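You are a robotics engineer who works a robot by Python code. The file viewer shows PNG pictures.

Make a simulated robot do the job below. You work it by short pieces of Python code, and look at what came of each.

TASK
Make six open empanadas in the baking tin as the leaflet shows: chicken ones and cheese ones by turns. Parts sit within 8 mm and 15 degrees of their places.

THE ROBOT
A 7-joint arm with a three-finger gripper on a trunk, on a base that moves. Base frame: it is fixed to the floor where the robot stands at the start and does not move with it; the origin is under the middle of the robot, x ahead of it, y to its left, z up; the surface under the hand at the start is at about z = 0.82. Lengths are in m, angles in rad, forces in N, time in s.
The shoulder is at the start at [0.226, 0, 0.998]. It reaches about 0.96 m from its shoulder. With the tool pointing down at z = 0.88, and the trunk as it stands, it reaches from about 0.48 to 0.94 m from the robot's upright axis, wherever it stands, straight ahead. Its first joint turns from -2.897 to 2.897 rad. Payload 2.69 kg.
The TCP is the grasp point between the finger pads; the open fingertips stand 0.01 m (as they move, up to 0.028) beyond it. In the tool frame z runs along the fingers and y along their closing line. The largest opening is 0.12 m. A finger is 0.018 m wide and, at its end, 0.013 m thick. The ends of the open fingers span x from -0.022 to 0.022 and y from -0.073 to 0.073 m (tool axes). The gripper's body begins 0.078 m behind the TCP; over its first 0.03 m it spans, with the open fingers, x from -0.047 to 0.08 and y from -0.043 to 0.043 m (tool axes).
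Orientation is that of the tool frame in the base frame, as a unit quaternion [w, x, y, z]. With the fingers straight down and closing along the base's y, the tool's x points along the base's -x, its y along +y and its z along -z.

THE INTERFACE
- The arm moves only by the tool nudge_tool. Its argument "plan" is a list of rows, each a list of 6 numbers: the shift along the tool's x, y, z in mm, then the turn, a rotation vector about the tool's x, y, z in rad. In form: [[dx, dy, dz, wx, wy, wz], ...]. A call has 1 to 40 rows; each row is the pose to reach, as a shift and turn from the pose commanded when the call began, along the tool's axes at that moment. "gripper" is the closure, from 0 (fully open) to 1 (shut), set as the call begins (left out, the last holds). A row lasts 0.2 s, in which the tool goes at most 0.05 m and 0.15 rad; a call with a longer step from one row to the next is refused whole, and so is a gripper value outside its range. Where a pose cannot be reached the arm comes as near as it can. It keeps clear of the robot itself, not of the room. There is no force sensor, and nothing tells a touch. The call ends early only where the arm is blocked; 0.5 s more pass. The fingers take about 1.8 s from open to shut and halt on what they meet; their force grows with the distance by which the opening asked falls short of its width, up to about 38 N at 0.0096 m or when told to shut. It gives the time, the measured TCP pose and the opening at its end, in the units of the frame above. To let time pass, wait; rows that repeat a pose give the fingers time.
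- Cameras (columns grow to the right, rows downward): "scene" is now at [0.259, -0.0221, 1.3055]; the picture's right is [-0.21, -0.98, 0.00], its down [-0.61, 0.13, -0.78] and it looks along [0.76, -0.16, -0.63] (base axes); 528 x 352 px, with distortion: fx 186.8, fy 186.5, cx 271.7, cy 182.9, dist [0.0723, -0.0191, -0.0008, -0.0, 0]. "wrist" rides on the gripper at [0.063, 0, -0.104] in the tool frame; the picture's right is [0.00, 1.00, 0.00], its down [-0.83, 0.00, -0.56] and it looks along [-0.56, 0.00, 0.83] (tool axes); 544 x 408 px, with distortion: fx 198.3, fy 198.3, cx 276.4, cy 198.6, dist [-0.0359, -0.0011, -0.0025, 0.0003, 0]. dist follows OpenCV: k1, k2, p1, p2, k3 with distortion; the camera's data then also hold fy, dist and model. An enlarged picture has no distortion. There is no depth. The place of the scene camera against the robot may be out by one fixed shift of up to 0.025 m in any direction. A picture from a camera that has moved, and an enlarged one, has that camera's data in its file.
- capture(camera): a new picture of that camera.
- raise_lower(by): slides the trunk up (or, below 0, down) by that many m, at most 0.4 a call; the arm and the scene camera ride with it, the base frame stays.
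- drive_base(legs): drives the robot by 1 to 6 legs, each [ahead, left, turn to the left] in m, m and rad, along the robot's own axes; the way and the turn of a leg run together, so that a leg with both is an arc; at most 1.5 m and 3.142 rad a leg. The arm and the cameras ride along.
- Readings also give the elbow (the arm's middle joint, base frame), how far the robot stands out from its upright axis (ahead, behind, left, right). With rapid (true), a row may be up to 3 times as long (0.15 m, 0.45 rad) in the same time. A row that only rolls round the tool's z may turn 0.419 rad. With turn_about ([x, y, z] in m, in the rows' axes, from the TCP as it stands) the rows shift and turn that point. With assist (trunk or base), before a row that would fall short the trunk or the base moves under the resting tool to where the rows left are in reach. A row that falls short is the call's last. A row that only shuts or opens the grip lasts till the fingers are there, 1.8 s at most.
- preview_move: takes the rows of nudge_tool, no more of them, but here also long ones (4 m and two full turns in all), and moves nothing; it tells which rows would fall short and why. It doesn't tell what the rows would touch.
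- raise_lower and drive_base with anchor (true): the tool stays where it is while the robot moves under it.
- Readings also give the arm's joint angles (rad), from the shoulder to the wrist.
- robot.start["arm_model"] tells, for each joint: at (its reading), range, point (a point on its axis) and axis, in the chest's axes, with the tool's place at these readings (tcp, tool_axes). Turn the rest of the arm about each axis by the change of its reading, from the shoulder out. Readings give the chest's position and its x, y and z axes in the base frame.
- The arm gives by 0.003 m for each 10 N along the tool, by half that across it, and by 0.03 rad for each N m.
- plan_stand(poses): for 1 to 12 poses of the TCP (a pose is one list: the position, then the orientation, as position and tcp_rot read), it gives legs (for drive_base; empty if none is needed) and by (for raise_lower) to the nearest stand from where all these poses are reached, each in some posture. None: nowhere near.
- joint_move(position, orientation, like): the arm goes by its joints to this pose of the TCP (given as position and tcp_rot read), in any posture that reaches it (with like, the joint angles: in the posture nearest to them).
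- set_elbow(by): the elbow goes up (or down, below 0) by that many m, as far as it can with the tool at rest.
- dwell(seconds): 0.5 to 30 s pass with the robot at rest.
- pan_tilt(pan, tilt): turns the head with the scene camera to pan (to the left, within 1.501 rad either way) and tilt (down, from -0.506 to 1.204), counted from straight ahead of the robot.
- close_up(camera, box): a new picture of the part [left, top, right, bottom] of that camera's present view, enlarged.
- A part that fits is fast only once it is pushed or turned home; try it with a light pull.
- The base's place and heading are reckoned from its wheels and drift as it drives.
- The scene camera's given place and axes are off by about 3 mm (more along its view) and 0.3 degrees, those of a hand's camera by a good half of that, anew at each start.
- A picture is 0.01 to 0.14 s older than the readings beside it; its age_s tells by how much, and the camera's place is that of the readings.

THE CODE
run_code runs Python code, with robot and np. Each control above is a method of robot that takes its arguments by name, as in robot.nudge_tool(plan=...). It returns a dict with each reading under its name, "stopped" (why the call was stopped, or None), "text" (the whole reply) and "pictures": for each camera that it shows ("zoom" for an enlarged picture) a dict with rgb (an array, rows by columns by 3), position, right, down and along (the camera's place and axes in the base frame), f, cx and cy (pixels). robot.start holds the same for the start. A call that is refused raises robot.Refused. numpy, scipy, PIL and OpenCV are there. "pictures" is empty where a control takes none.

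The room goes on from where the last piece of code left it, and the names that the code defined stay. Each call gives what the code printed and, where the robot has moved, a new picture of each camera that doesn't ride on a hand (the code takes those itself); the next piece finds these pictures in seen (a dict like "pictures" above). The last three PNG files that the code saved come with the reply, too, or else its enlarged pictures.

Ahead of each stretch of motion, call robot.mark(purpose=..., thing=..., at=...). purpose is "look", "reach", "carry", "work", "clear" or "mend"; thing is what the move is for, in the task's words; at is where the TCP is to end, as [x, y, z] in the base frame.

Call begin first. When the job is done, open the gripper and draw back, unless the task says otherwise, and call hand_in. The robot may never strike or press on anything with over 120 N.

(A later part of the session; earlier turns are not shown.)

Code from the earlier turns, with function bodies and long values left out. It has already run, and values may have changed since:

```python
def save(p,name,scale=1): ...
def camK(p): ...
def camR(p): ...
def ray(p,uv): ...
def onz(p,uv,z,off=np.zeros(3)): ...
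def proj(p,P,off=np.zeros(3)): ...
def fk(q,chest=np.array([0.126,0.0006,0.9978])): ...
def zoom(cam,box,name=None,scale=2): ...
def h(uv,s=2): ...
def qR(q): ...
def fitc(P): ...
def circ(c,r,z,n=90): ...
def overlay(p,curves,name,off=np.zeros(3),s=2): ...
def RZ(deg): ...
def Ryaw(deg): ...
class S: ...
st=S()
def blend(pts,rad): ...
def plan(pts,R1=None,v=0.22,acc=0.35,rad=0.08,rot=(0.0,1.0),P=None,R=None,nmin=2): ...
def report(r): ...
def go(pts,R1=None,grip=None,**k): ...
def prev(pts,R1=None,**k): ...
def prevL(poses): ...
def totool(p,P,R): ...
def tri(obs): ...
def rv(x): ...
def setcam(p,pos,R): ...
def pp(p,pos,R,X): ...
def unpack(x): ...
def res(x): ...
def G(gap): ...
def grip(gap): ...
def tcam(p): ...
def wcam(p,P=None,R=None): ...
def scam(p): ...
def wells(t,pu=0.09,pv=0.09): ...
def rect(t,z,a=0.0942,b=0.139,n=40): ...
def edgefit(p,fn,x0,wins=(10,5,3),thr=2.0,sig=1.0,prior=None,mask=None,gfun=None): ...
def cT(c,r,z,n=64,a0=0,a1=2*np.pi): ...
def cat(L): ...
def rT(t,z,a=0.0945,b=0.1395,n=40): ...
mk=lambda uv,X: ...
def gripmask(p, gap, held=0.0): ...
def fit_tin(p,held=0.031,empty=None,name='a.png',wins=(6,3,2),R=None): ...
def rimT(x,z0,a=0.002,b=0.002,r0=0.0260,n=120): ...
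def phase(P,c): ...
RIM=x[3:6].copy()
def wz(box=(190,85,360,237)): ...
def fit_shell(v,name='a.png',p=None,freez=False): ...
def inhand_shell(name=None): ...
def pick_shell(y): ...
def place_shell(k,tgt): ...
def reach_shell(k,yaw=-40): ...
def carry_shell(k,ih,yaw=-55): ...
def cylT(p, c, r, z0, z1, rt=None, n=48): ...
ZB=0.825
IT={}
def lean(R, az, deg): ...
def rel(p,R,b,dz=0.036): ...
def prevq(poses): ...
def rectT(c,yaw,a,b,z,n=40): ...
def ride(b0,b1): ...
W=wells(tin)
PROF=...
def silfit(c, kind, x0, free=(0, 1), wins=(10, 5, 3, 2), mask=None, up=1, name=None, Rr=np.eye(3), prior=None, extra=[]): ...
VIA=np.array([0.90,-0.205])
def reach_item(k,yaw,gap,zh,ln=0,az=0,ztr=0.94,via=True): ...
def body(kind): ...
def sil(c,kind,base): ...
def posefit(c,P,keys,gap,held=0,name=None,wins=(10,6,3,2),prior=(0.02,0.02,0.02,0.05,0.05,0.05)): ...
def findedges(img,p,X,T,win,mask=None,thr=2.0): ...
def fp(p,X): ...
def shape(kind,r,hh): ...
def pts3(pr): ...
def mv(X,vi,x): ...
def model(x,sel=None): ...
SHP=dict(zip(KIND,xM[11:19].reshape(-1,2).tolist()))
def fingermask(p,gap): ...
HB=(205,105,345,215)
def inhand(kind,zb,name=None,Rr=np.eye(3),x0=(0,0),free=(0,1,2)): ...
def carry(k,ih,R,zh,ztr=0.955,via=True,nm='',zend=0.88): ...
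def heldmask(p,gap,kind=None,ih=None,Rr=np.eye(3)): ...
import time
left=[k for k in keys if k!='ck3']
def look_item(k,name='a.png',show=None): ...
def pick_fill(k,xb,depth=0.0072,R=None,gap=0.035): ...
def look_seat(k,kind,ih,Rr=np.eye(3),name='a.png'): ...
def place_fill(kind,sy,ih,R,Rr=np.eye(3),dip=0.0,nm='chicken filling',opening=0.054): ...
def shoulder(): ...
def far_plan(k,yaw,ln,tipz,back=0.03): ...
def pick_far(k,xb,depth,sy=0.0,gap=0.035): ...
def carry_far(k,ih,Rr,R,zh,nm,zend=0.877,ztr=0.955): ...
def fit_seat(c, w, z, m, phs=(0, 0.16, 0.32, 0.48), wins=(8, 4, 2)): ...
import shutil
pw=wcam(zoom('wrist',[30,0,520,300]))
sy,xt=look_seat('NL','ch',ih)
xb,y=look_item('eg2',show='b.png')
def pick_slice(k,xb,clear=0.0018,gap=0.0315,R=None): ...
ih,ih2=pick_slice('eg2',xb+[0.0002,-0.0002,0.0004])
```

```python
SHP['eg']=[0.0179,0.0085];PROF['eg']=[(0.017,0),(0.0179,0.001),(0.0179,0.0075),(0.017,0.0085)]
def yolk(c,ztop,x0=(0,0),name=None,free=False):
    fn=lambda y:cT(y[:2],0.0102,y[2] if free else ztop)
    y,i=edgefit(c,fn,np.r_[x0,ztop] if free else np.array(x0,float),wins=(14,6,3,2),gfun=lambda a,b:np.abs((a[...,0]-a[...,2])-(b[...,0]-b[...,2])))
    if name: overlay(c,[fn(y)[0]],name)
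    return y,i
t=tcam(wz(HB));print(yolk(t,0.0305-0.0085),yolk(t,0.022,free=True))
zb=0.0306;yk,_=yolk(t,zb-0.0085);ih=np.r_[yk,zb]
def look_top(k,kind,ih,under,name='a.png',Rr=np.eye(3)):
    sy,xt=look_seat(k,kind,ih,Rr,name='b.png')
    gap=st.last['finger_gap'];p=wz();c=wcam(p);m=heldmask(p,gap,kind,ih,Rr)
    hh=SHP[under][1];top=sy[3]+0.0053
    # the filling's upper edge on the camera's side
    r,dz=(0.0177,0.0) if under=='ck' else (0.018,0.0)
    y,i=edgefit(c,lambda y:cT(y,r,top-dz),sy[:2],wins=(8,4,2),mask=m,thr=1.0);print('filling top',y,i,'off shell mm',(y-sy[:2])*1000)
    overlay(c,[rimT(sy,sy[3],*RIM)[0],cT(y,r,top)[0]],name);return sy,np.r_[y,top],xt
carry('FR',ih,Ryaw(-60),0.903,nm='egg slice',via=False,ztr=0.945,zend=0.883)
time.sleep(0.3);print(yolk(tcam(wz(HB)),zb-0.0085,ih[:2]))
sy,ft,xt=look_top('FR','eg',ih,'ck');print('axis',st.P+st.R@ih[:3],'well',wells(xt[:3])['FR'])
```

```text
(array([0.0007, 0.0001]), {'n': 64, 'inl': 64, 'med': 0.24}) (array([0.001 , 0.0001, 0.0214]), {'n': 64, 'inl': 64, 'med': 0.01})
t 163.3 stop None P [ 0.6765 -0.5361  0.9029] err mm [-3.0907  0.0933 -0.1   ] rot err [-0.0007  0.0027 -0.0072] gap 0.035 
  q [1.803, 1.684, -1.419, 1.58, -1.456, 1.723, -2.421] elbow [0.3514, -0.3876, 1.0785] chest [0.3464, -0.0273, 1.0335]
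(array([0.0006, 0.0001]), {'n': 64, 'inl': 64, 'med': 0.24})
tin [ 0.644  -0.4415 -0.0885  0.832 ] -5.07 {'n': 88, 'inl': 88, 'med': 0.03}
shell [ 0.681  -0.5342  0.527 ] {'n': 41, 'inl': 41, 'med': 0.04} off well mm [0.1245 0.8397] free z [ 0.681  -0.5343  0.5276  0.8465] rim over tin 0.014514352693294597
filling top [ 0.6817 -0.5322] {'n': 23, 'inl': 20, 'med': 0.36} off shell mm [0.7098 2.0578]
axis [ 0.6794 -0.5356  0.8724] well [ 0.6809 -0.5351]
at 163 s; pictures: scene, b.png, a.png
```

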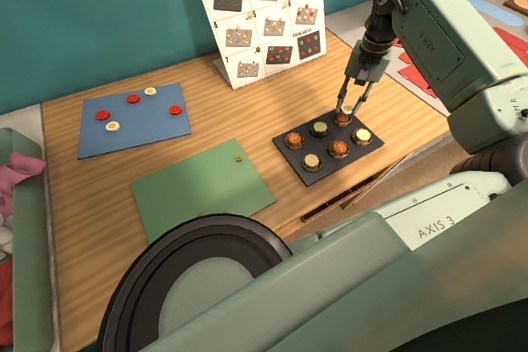

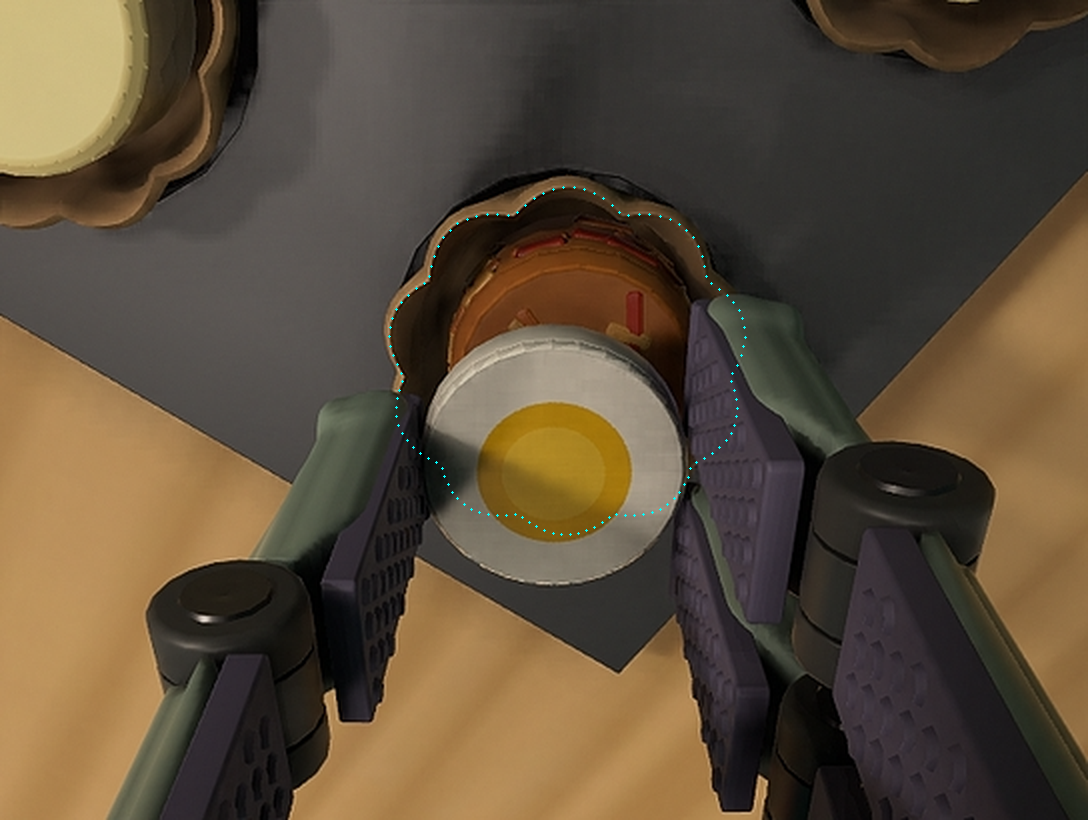

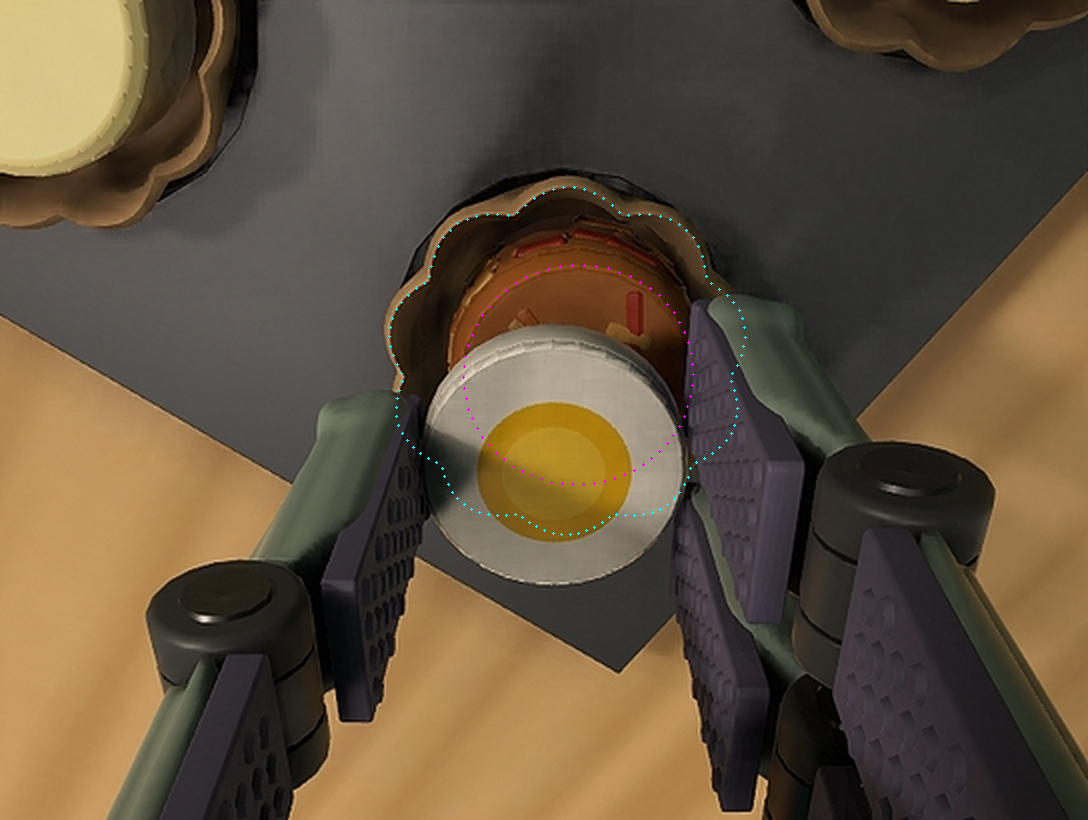

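```python
def set_down(xy,top,ih,nm,opening,R=None):
    R=st.R if R is None else R
    t=np.r_[xy,top]-R@ih[:3]
    go([[t[0],t[1],st.P[2]-0.008],t],R,v=0.06,acc=0.12);time.sleep(0.3)
    pa=wz(HB)
    robot.mark(purpose='clear',thing=nm,at=[st.P[0],st.P[1],0.92])
    grip(opening);time.sleep(0.3)
    pb=wz(HB);return pa,pb
def after(sy,pa,pb,kind,ih,opening):
    c=wcam(pb);m=gripmask(pb,opening)
    y3,i=fit_seat(c,sy[:2],sy[3]-0.001,m,phs=(sy[2],));y3,i=edgefit(c,lambda y:rimT(y,y[3],*RIM),np.r_[y3,sy[3]-0.001],wins=(2,2),mask=m)
    if kind=='eg':
        a,_=yolk(tcam(pa),ih[2]-0.0085,ih[:2],free=True);b,_=yolk(tcam(pb),ih[2]-0.0085,ih[:2],free=True)
        top=st.P+st.R@b
    else:
        a,_=silfit(tcam(pa),kind,ih[:3],free=(0,1,2),wins=(4,2),up=-1,mask=fingermask(pa,0.04));b,_=silfit(tcam(pb),kind,a,free=(0,1,2),wins=(8,4,2),up=-1,mask=fingermask(pb,opening));a=a[:3];b=b[:3]
        top=st.P+st.R@(b-[0,0,SHP[kind][1]])
    print('moved on release (tool mm)',(b-a)*1000,'off shell mm',(top[:2]-y3[:2])*1000,'top over rim',top[2]-y3[3],i)
    overlay(c,[rimT(y3,y3[3],*RIM)[0],top],'d.png')
ih[2]=0.0303
pa,pb=set_down([0.6806,-0.5340],0.8512,ih,'egg slice',0.049)
after(sy,pa,pb,'eg',ih,0.049)
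kS=zoom('scene',[300,85,388,144],'kS.png')
```

```text
t 164.6 stop None P [ 0.6797 -0.5342  0.8828] err mm [-1.1328  0.3852  1.3   ] rot err [-0.0007  0.0027 -0.0072] gap 0.035 
  q [1.805, 1.658, -1.445, 1.599, -1.48, 1.696, -2.41] elbow [0.3532, -0.3848, 1.0695] chest [0.3464, -0.0273, 1.0335]
t 165.4 stop None P [ 0.6798 -0.5342  0.8827] err mm [-1.0328  0.3852  1.2   ] rot err [-0.0007  0.0027 -0.0072] gap 0.0491 
  q [1.805, 1.658, -1.445, 1.597, -1.48, 1.696, -2.41] elbow [0.3532, -0.3848, 1.0695] chest [0.3465, -0.0273, 1.0335]
moved on release (tool mm) [ 0.0448 -0.0718  0.0172] off shell mm [-0.2006  0.9081] top over rim 0.014538711793704917 {'n': 85, 'inl': 82, 'med': 0.2}
at 165 s; pictures: scene, d.png, kS.png
```

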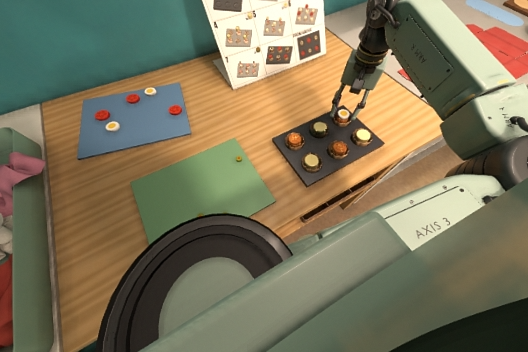

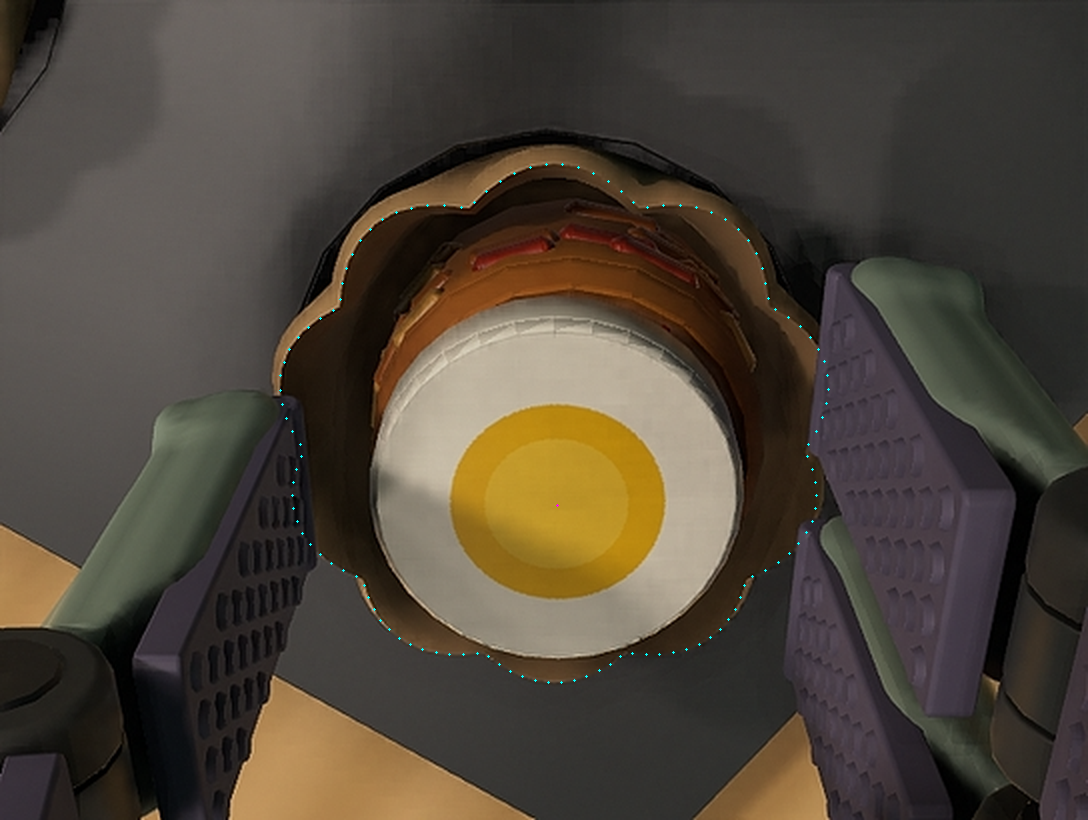

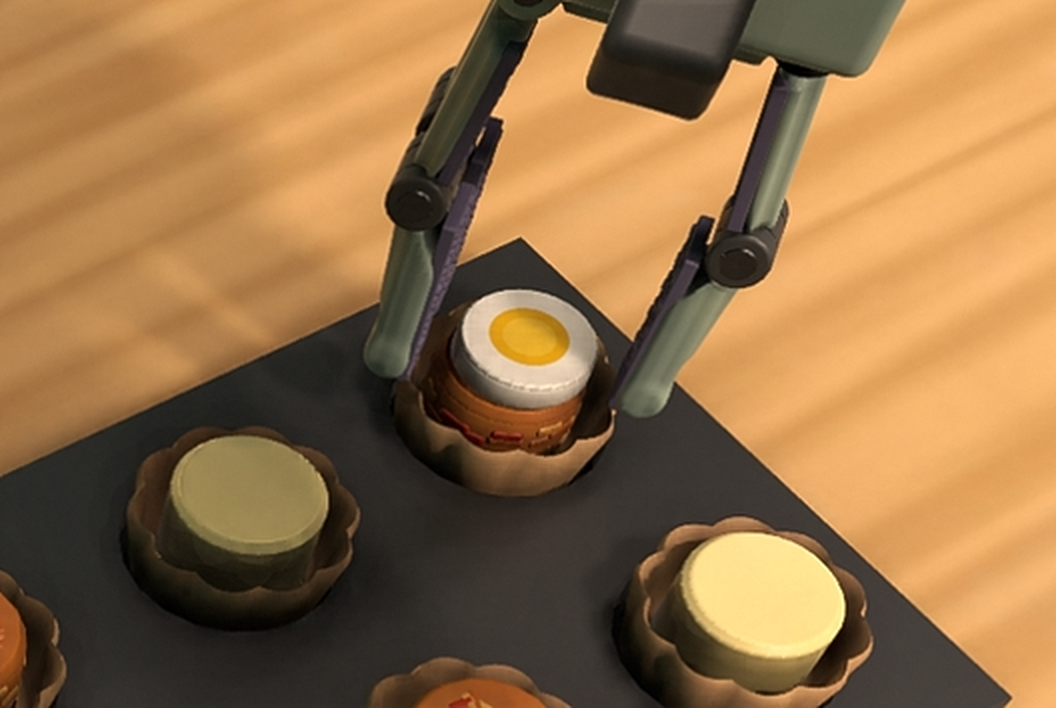

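```python
st.R=rv([-0.001,0.002,-0.004])@st.R
reach_item('eg1',-35,None,0.882,via=False,ztr=0.94)
xb,y=look_item('eg1',show='b.png')
```

```text
t 170.0 stop None P [1.064  0.0645 0.8829] err mm [-4.635   2.9288  0.9   ] rot err [-0.0006 -0.0019 -0.0029] gap 0.0491 
  q [0.316, 1.754, -1.6, 1.206, -1.391, 1.609, -1.765] elbow [0.7841, -0.1604, 1.0988] chest [0.3465, -0.0273, 1.0332]
hand error [-3.5274  1.6364  0.7861] [-0.0042 -0.0008 -0.0013] {'n': 388, 'inl': 368, 'med': 0.24}
eg1 true frame [1.0683 0.062  0.825 ] {'n': 94, 'inl': 75, 'med': 0.39} free z [1.0689 0.0613 0.8231] {'n': 98, 'inl': 84, 'med': 0.22}
in my frame [1.0718 0.0606 0.8242]
at 170 s; pictures: scene, b.png, a.png
```

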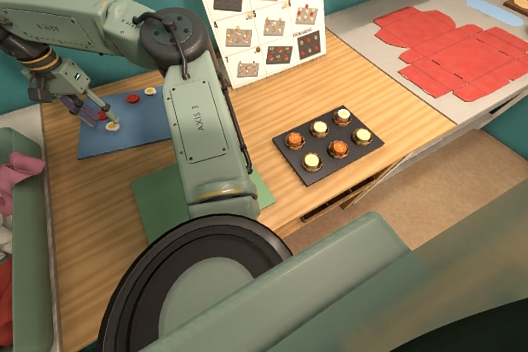

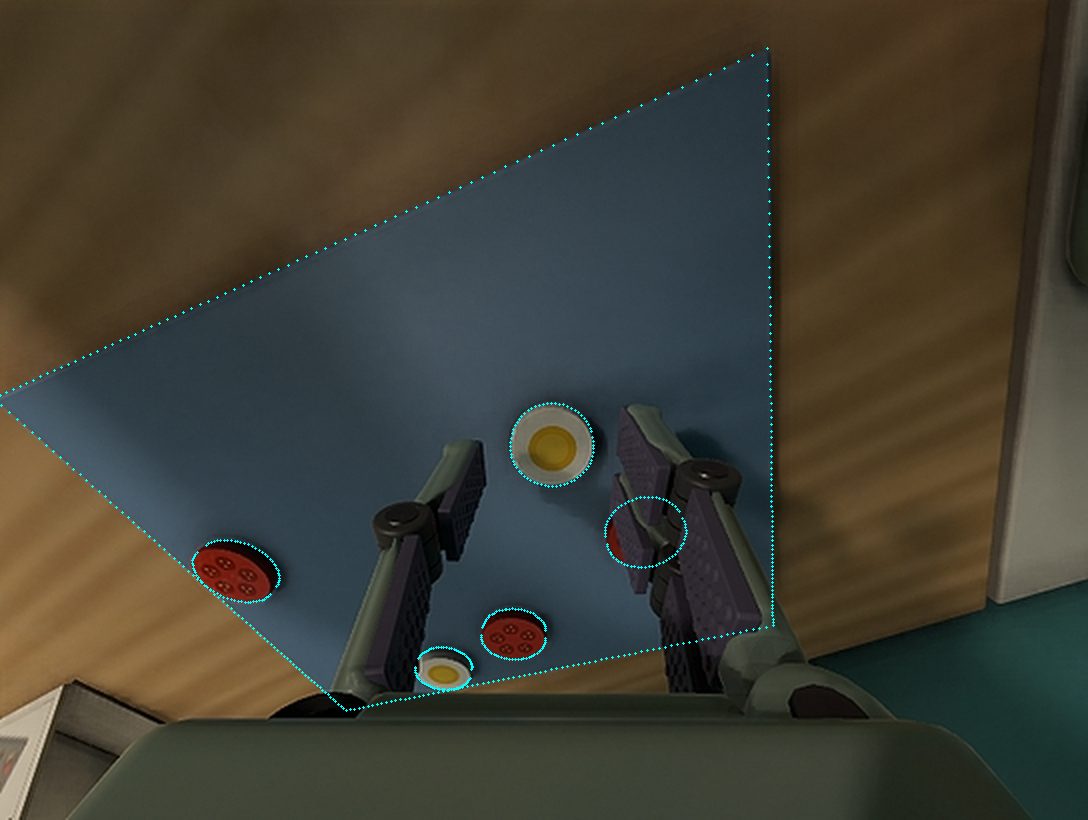

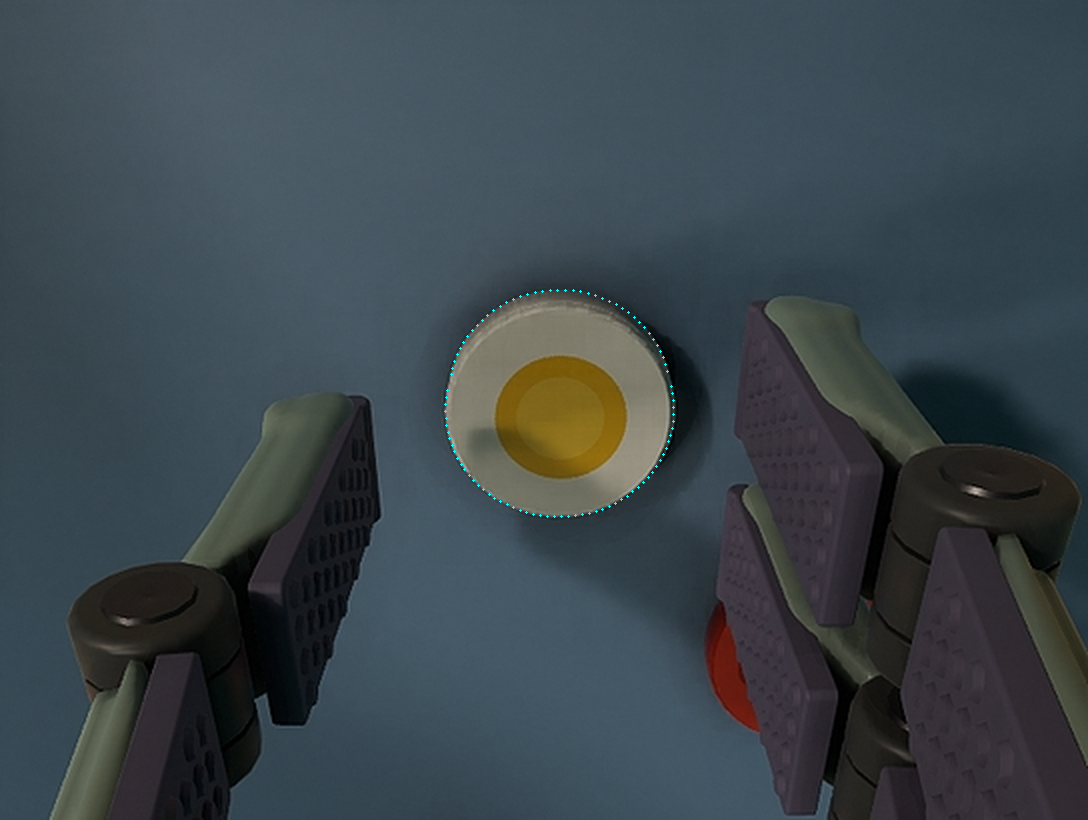

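```python
dA=np.array([-0.003,0.0012,0.0005]);st.P=st.P+dA;xb=xb+dA;st.R=rv([0,-0.001,0.004])@st.R
ih,ih2=pick_slice('eg1',xb+[-0.0002,0.0001,0.0002],clear=0.0015)
assert 0.033<st.last['finger_gap']<0.038
yk,_=yolk(tcam(wz(HB)),0.022,free=True);ih=np.r_[yk[:2],yk[2]+0.0088];print(ih)
carry('NM',ih,Ryaw(-55),0.903,nm='egg slice',via=False,ztr=0.945,zend=0.883)
time.sleep(0.3);print(yolk(tcam(wz(HB)),0.022,ih[:2],free=True))
sy,ft,xt=look_top('NM','eg',ih,'ck');print('axis',st.P+st.R@ih[:3],'well',wells(xt[:3])['NM'])
```

```text
t 171.2 stop None P [1.0705 0.0612 0.8563] err mm [ 1.8977 -0.6861  1.8933] rot err [ 0.0013 -0.0015 -0.0069] gap 0.0491 
  q [0.312, 1.717, -1.625, 1.199, -1.417, 1.573, -1.773] elbow [0.7831, -0.1586, 1.0865] chest [0.3464, -0.0273, 1.0332]
hand error [ 1.4184 -1.1593  0.8235] [-0.0039 -0.0033 -0.0054] {'n': 303, 'inl': 279, 'med': 0.25}
tips over board 0.0022302543537307228
t 172.5 stop None P [1.0704 0.061  0.8568] err mm [ 1.7977 -0.8861  2.3933] rot err [-0.0006 -0.0009 -0.0069] gap 0.0356 
  q [0.312, 1.717, -1.625, 1.199, -1.415, 1.573, -1.773] elbow [0.7831, -0.1586, 1.0865] chest [0.3463, -0.0274, 1.0332]
in hand [0.0025 0.0001 0.0302] {'n': 69, 'inl': 59, 'med': 0.48} free [ 0.0021 -0.      0.0313] {'n': 71, 'inl': 63, 'med': 0.25}
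[0.0027 0.0002 0.0302]
t 177.2 stop None P [ 0.5984 -0.4395  0.9028] err mm [-0.8158  0.635  -0.2   ] rot err [-0.0009  0.0027  0.0013] gap 0.0356 
  q [2.089, 1.609, -1.309, 2.032, -1.419, 1.787, -2.346] elbow [0.2582, -0.3475, 1.0559] chest [0.3473, -0.0285, 1.0323]
(array([0.0026, 0.0002, 0.0215]), {'n': 64, 'inl': 64, 'med': 0.02})
tin [ 0.644  -0.4418 -0.0971  0.8325] -5.56 {'n': 153, 'inl': 153, 'med': 0.2}
shell [ 0.5985 -0.4389 -0.1844] {'n': 41, 'inl': 41, 'med': 0.2} off well mm [-0.701  -1.4891] free z [ 0.5986 -0.439  -0.184   0.8471] rim over tin 0.014630449966615111
filling top [ 0.5974 -0.4393] {'n': 24, 'inl': 21, 'med': 0.34} off shell mm [-1.127  -0.3979]
axis [ 0.5979 -0.4378  0.8728] well [ 0.5992 -0.4374]
at 177 s; pictures: scene, c.png, b.png, a.png
```

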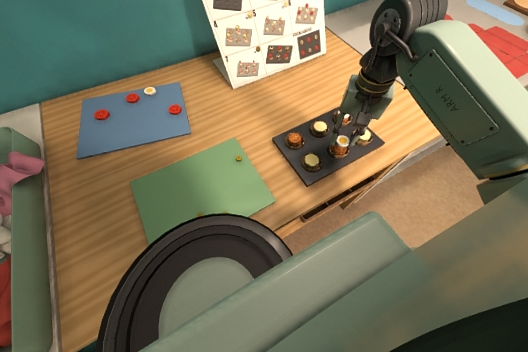

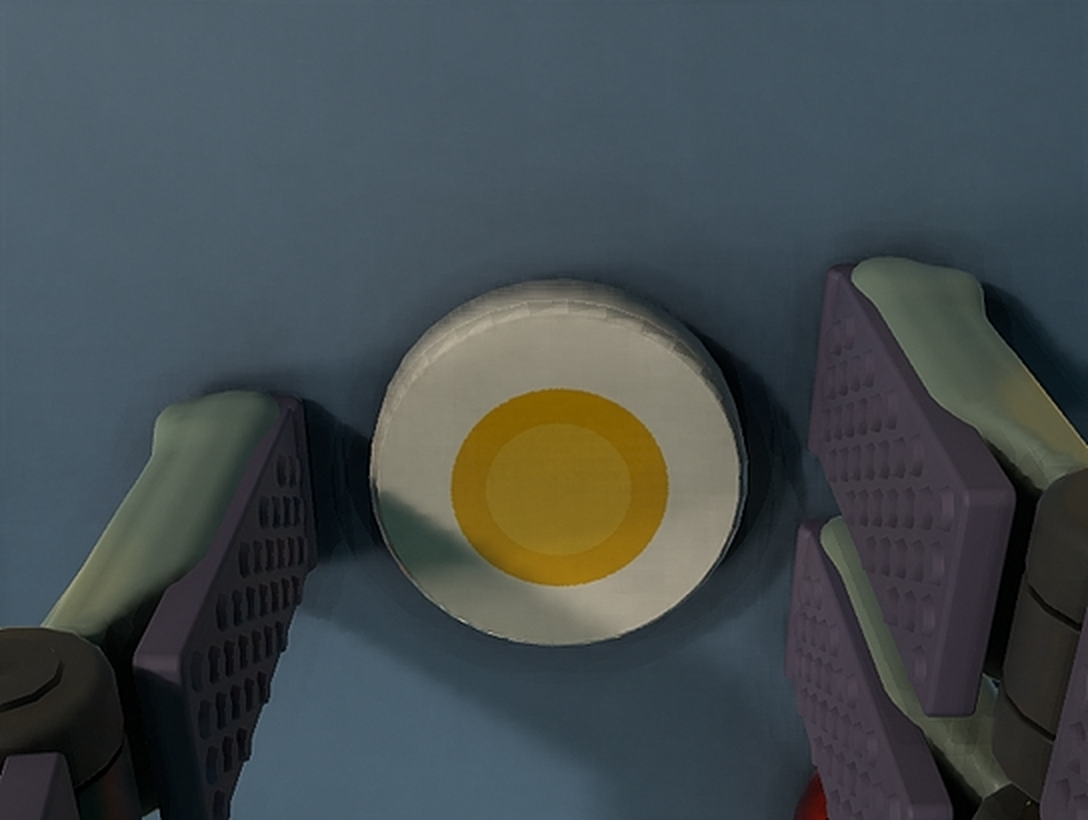

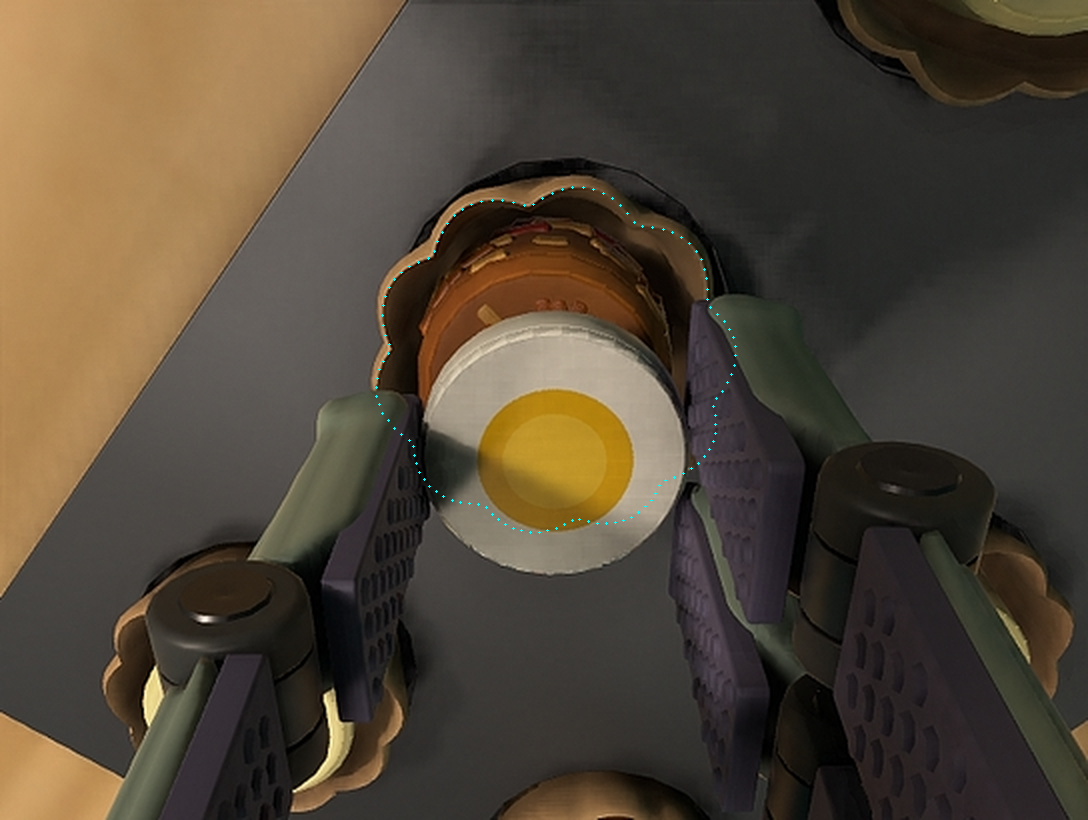

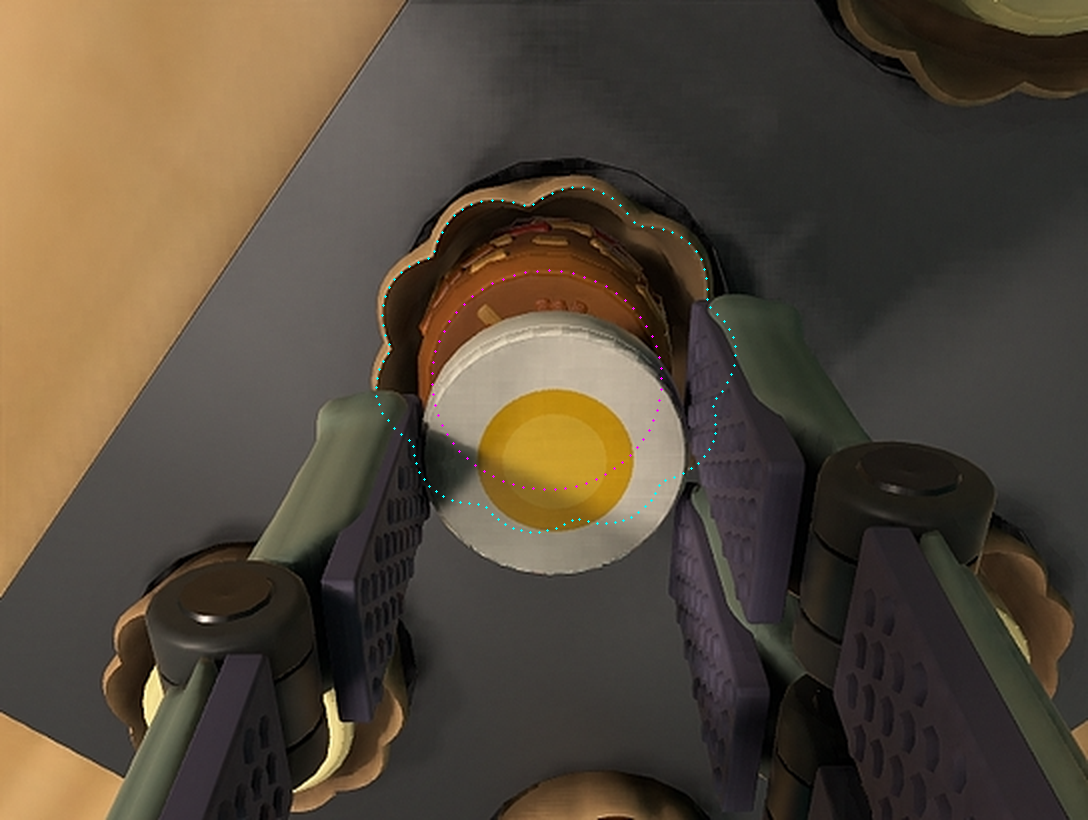

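```python
pa,pb=set_down([0.5982,-0.4384],0.8518,ih,'egg slice',0.049)
after(sy,pa,pb,'eg',ih,0.049)
v=IT['eg3'];R=Ryaw(-62)
g=np.r_[v[:2],0.855];hp=g+[-0.003,0,0.027];h2_=g+[-0.02,0,0.075]
pts=[[st.P[0],st.P[1],0.94],[VIA[0],VIA[1],0.94],h2_,hp]
rows,_,_=plan(pts+[g+[0.002,0,0]],R,rad=0.11);tx=robot.preview_move(plan=rows)['text'];print(tx);assert tx.startswith('every')
robot.mark(purpose='reach',thing='egg slice',at=list(g))
go(pts,R,rad=0.11)
xb,y=look_item('eg3',show='b.png')
```

```text
t 178.4 stop None P [ 0.5985 -0.4388  0.8825] err mm [-1.0306  1.9135  0.459 ] rot err [-0.0009  0.0027  0.0013] gap 0.0356 
  q [2.089, 1.56, -1.349, 2.049, -1.48, 1.773, -2.342] elbow [0.2578, -0.3513, 1.0399] chest [0.3461, -0.028, 1.0385]
t 179.1 stop None P [ 0.5985 -0.4388  0.8825] err mm [-1.0306  1.9135  0.459 ] rot err [ 0.0009  0.0018 -0.0067] gap 0.0491 
  q [2.091, 1.56, -1.349, 2.049, -1.478, 1.773, -2.334] elbow [0.2578, -0.3513, 1.0399] chest [0.3462, -0.0281, 1.0384]
moved on release (tool mm) [ 0.0901 -0.115  -0.2338] off shell mm [0.3509 1.1002] top over rim 0.014476505877349388 {'n': 89, 'inl': 89, 'med': 0.19}
every row is in reach
t 183.6 stop None P [ 1.1569 -0.0868  0.8827] err mm [1.8452 0.8962 0.7   ] rot err [-0.001  -0.0017 -0.0001] gap 0.0491 
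  q [0.178, 1.73, -1.738, 0.482, -1.351, 1.635, -1.887] elbow [0.798, -0.1114, 1.0873] chest [0.3473, -0.028, 1.0354]
hand error [ 1.4117 -0.3563 -0.8617] [-0.006  -0.0019  0.0006] {'n': 280, 'inl': 256, 'med': 0.26}
eg3 true frame [ 1.1589 -0.0875  0.825 ] {'n': 91, 'inl': 82, 'med': 0.29} free z [ 1.1591 -0.088   0.8239] {'n': 90, 'inl': 84, 'med': 0.24}
in my frame [ 1.1574 -0.0868  0.8259]
at 184 s; pictures: scene, d.png, b.png, a.png
```

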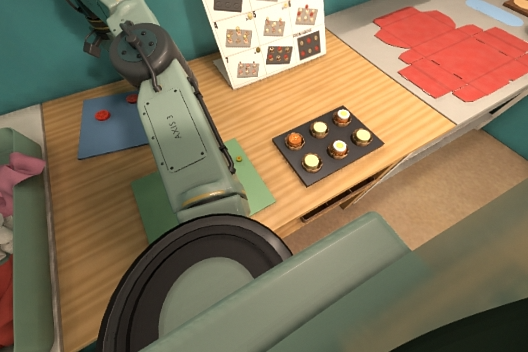

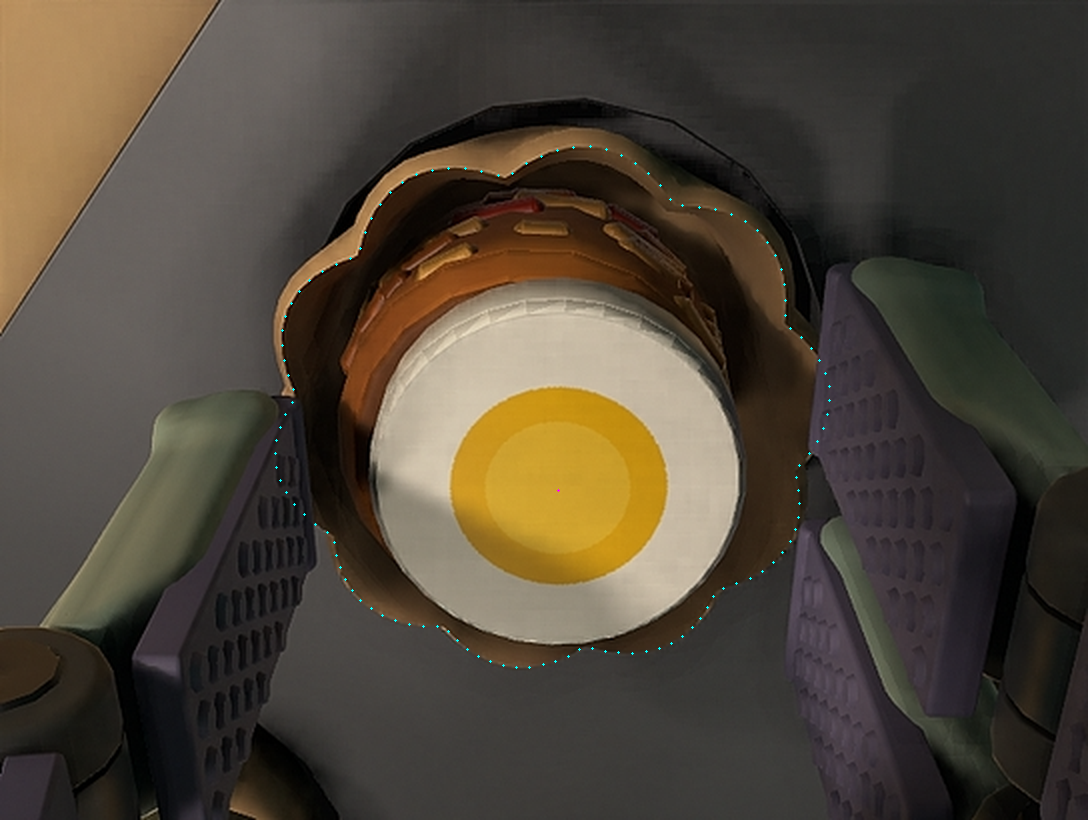

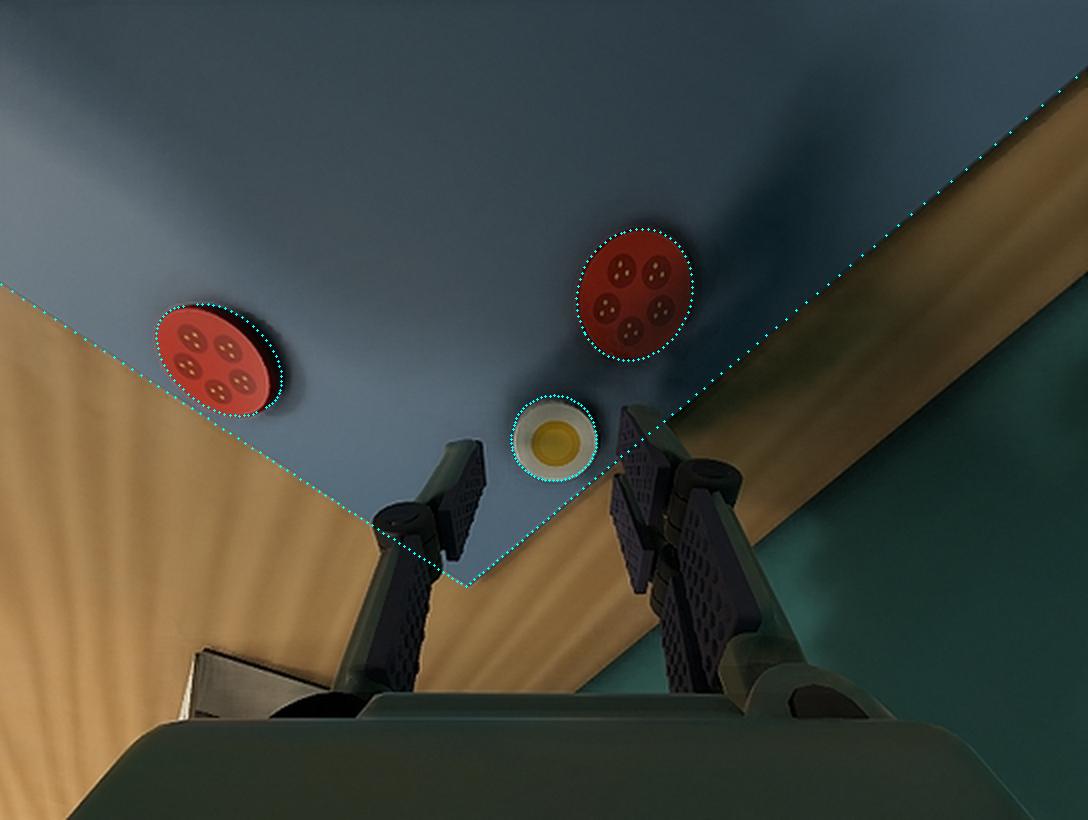

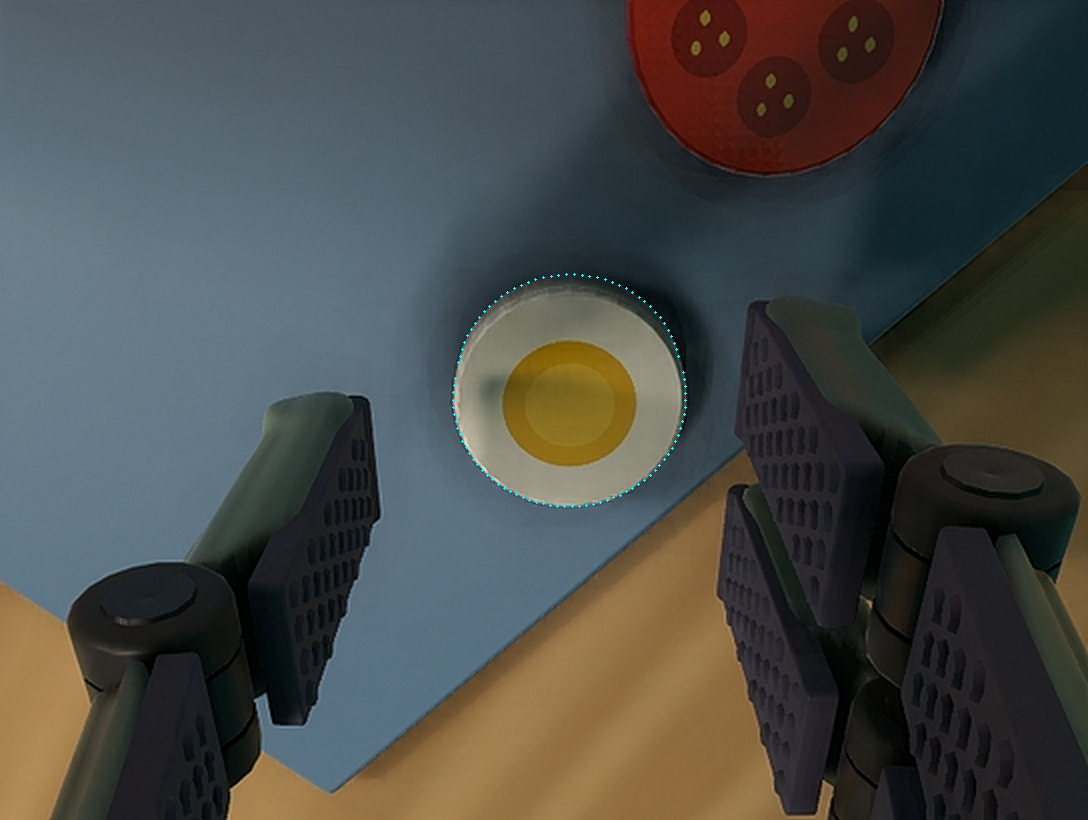

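```python
def carry(k,ih,R,zh,ztr=0.955,via=True,nm='',zend=0.88,back=0.004):
    w=W[k]-(R@np.array(ih[:3]))[:2]
    robot.mark(purpose='carry',thing=nm,at=[w[0],w[1],zend])
    pts=[[st.P[0]-back,st.P[1],ztr]]+([[VIA[0],VIA[1],ztr]] if via else [])+[[w[0],w[1],ztr],[w[0],w[1],zh]]
    rows,_,_=plan(pts,R,rad=0.11);tx=robot.preview_move(plan=rows)['text'];assert tx.startswith('every'),tx
    go(pts,R,rad=0.11)
ih,ih2=pick_slice('eg3',xb+[0,0,0.0001],clear=0.0015)
assert 0.033<st.last['finger_gap']<0.038
yk,_=yolk(tcam(wz(HB)),0.022,free=True);ih=np.r_[yk[:2],yk[2]+0.0088];print(ih)
carry('FL',ih,Ryaw(-55),0.903,nm='egg slice',via=True,ztr=0.945,zend=0.883,back=0.018)
time.sleep(0.3);print(yolk(tcam(wz(HB)),0.022,ih[:2],free=True))
sy,ft,xt=look_top('FL','eg',ih,'ck');print('axis',st.P+st.R@ih[:3],'well',wells(xt[:3])['FL'])
```

```text
t 184.7 stop None P [ 1.1577 -0.0865  0.8561] err mm [0.2655 0.3294 0.6386] rot err [-0.001  -0.0017 -0.0001] gap 0.0491 
  q [0.185, 1.696, -1.745, 0.499, -1.36, 1.597, -1.878] elbow [0.7984, -0.1153, 1.0749] chest [0.3473, -0.0282, 1.0355]
hand error [ 0.4478 -1.2917 -0.7047] [-0.01   -0.0049 -0.0005] {'n': 260, 'inl': 245, 'med': 0.28}
tips over board 0.0017567362910632343
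t 185.5 stop None P [ 1.1575 -0.0869  0.8566] err mm [ 0.0655 -0.0706  1.1386] rot err [-0.001  -0.0017 -0.0001] gap 0.0351 
  q [0.187, 1.696, -1.745, 0.501, -1.36, 1.597, -1.878] elbow [0.7987, -0.1209, 1.0755] chest [0.3473, -0.0281, 1.0355]
in hand [0.0006 0.0003 0.0298] {'n': 69, 'inl': 55, 'med': 0.58} free [0.0002 0.0002 0.0308] {'n': 72, 'inl': 70, 'med': 0.21}
[0.0008 0.0001 0.0301]
t 189.4 stop None P [ 0.6955 -0.3576  0.9029] err mm [-0.5219 -0.5292 -0.1   ] rot err [ 0.      0.     -0.0094] gap 0.0351 
  q [1.866, 1.792, -1.401, 2.11, -1.295, 1.602, -2.033] elbow [0.3361, -0.3748, 1.1185] chest [0.3466, -0.0283, 1.0331]
(array([0.0008, 0.0002, 0.0212]), {'n': 64, 'inl': 64, 'med': 0.03})
tin [ 0.6438 -0.442  -0.085   0.8313] -4.87 {'n': 155, 'inl': 152, 'med': 0.24}
shell [ 0.6965 -0.3554  0.4007] {'n': 50, 'inl': 50, 'med': 0.02} off well mm [0.2161 0.7587] free z [ 0.6965 -0.3553  0.4013  0.8465] rim over tin 0.015200238546474343
filling top [ 0.6951 -0.355 ] {'n': 25, 'inl': 20, 'med': 0.55} off shell mm [-1.3245  0.3886]
axis [ 0.6957 -0.3563  0.8729] well [ 0.6963 -0.3561]
at 189 s; pictures: scene, c.png, b.png, a.png
```

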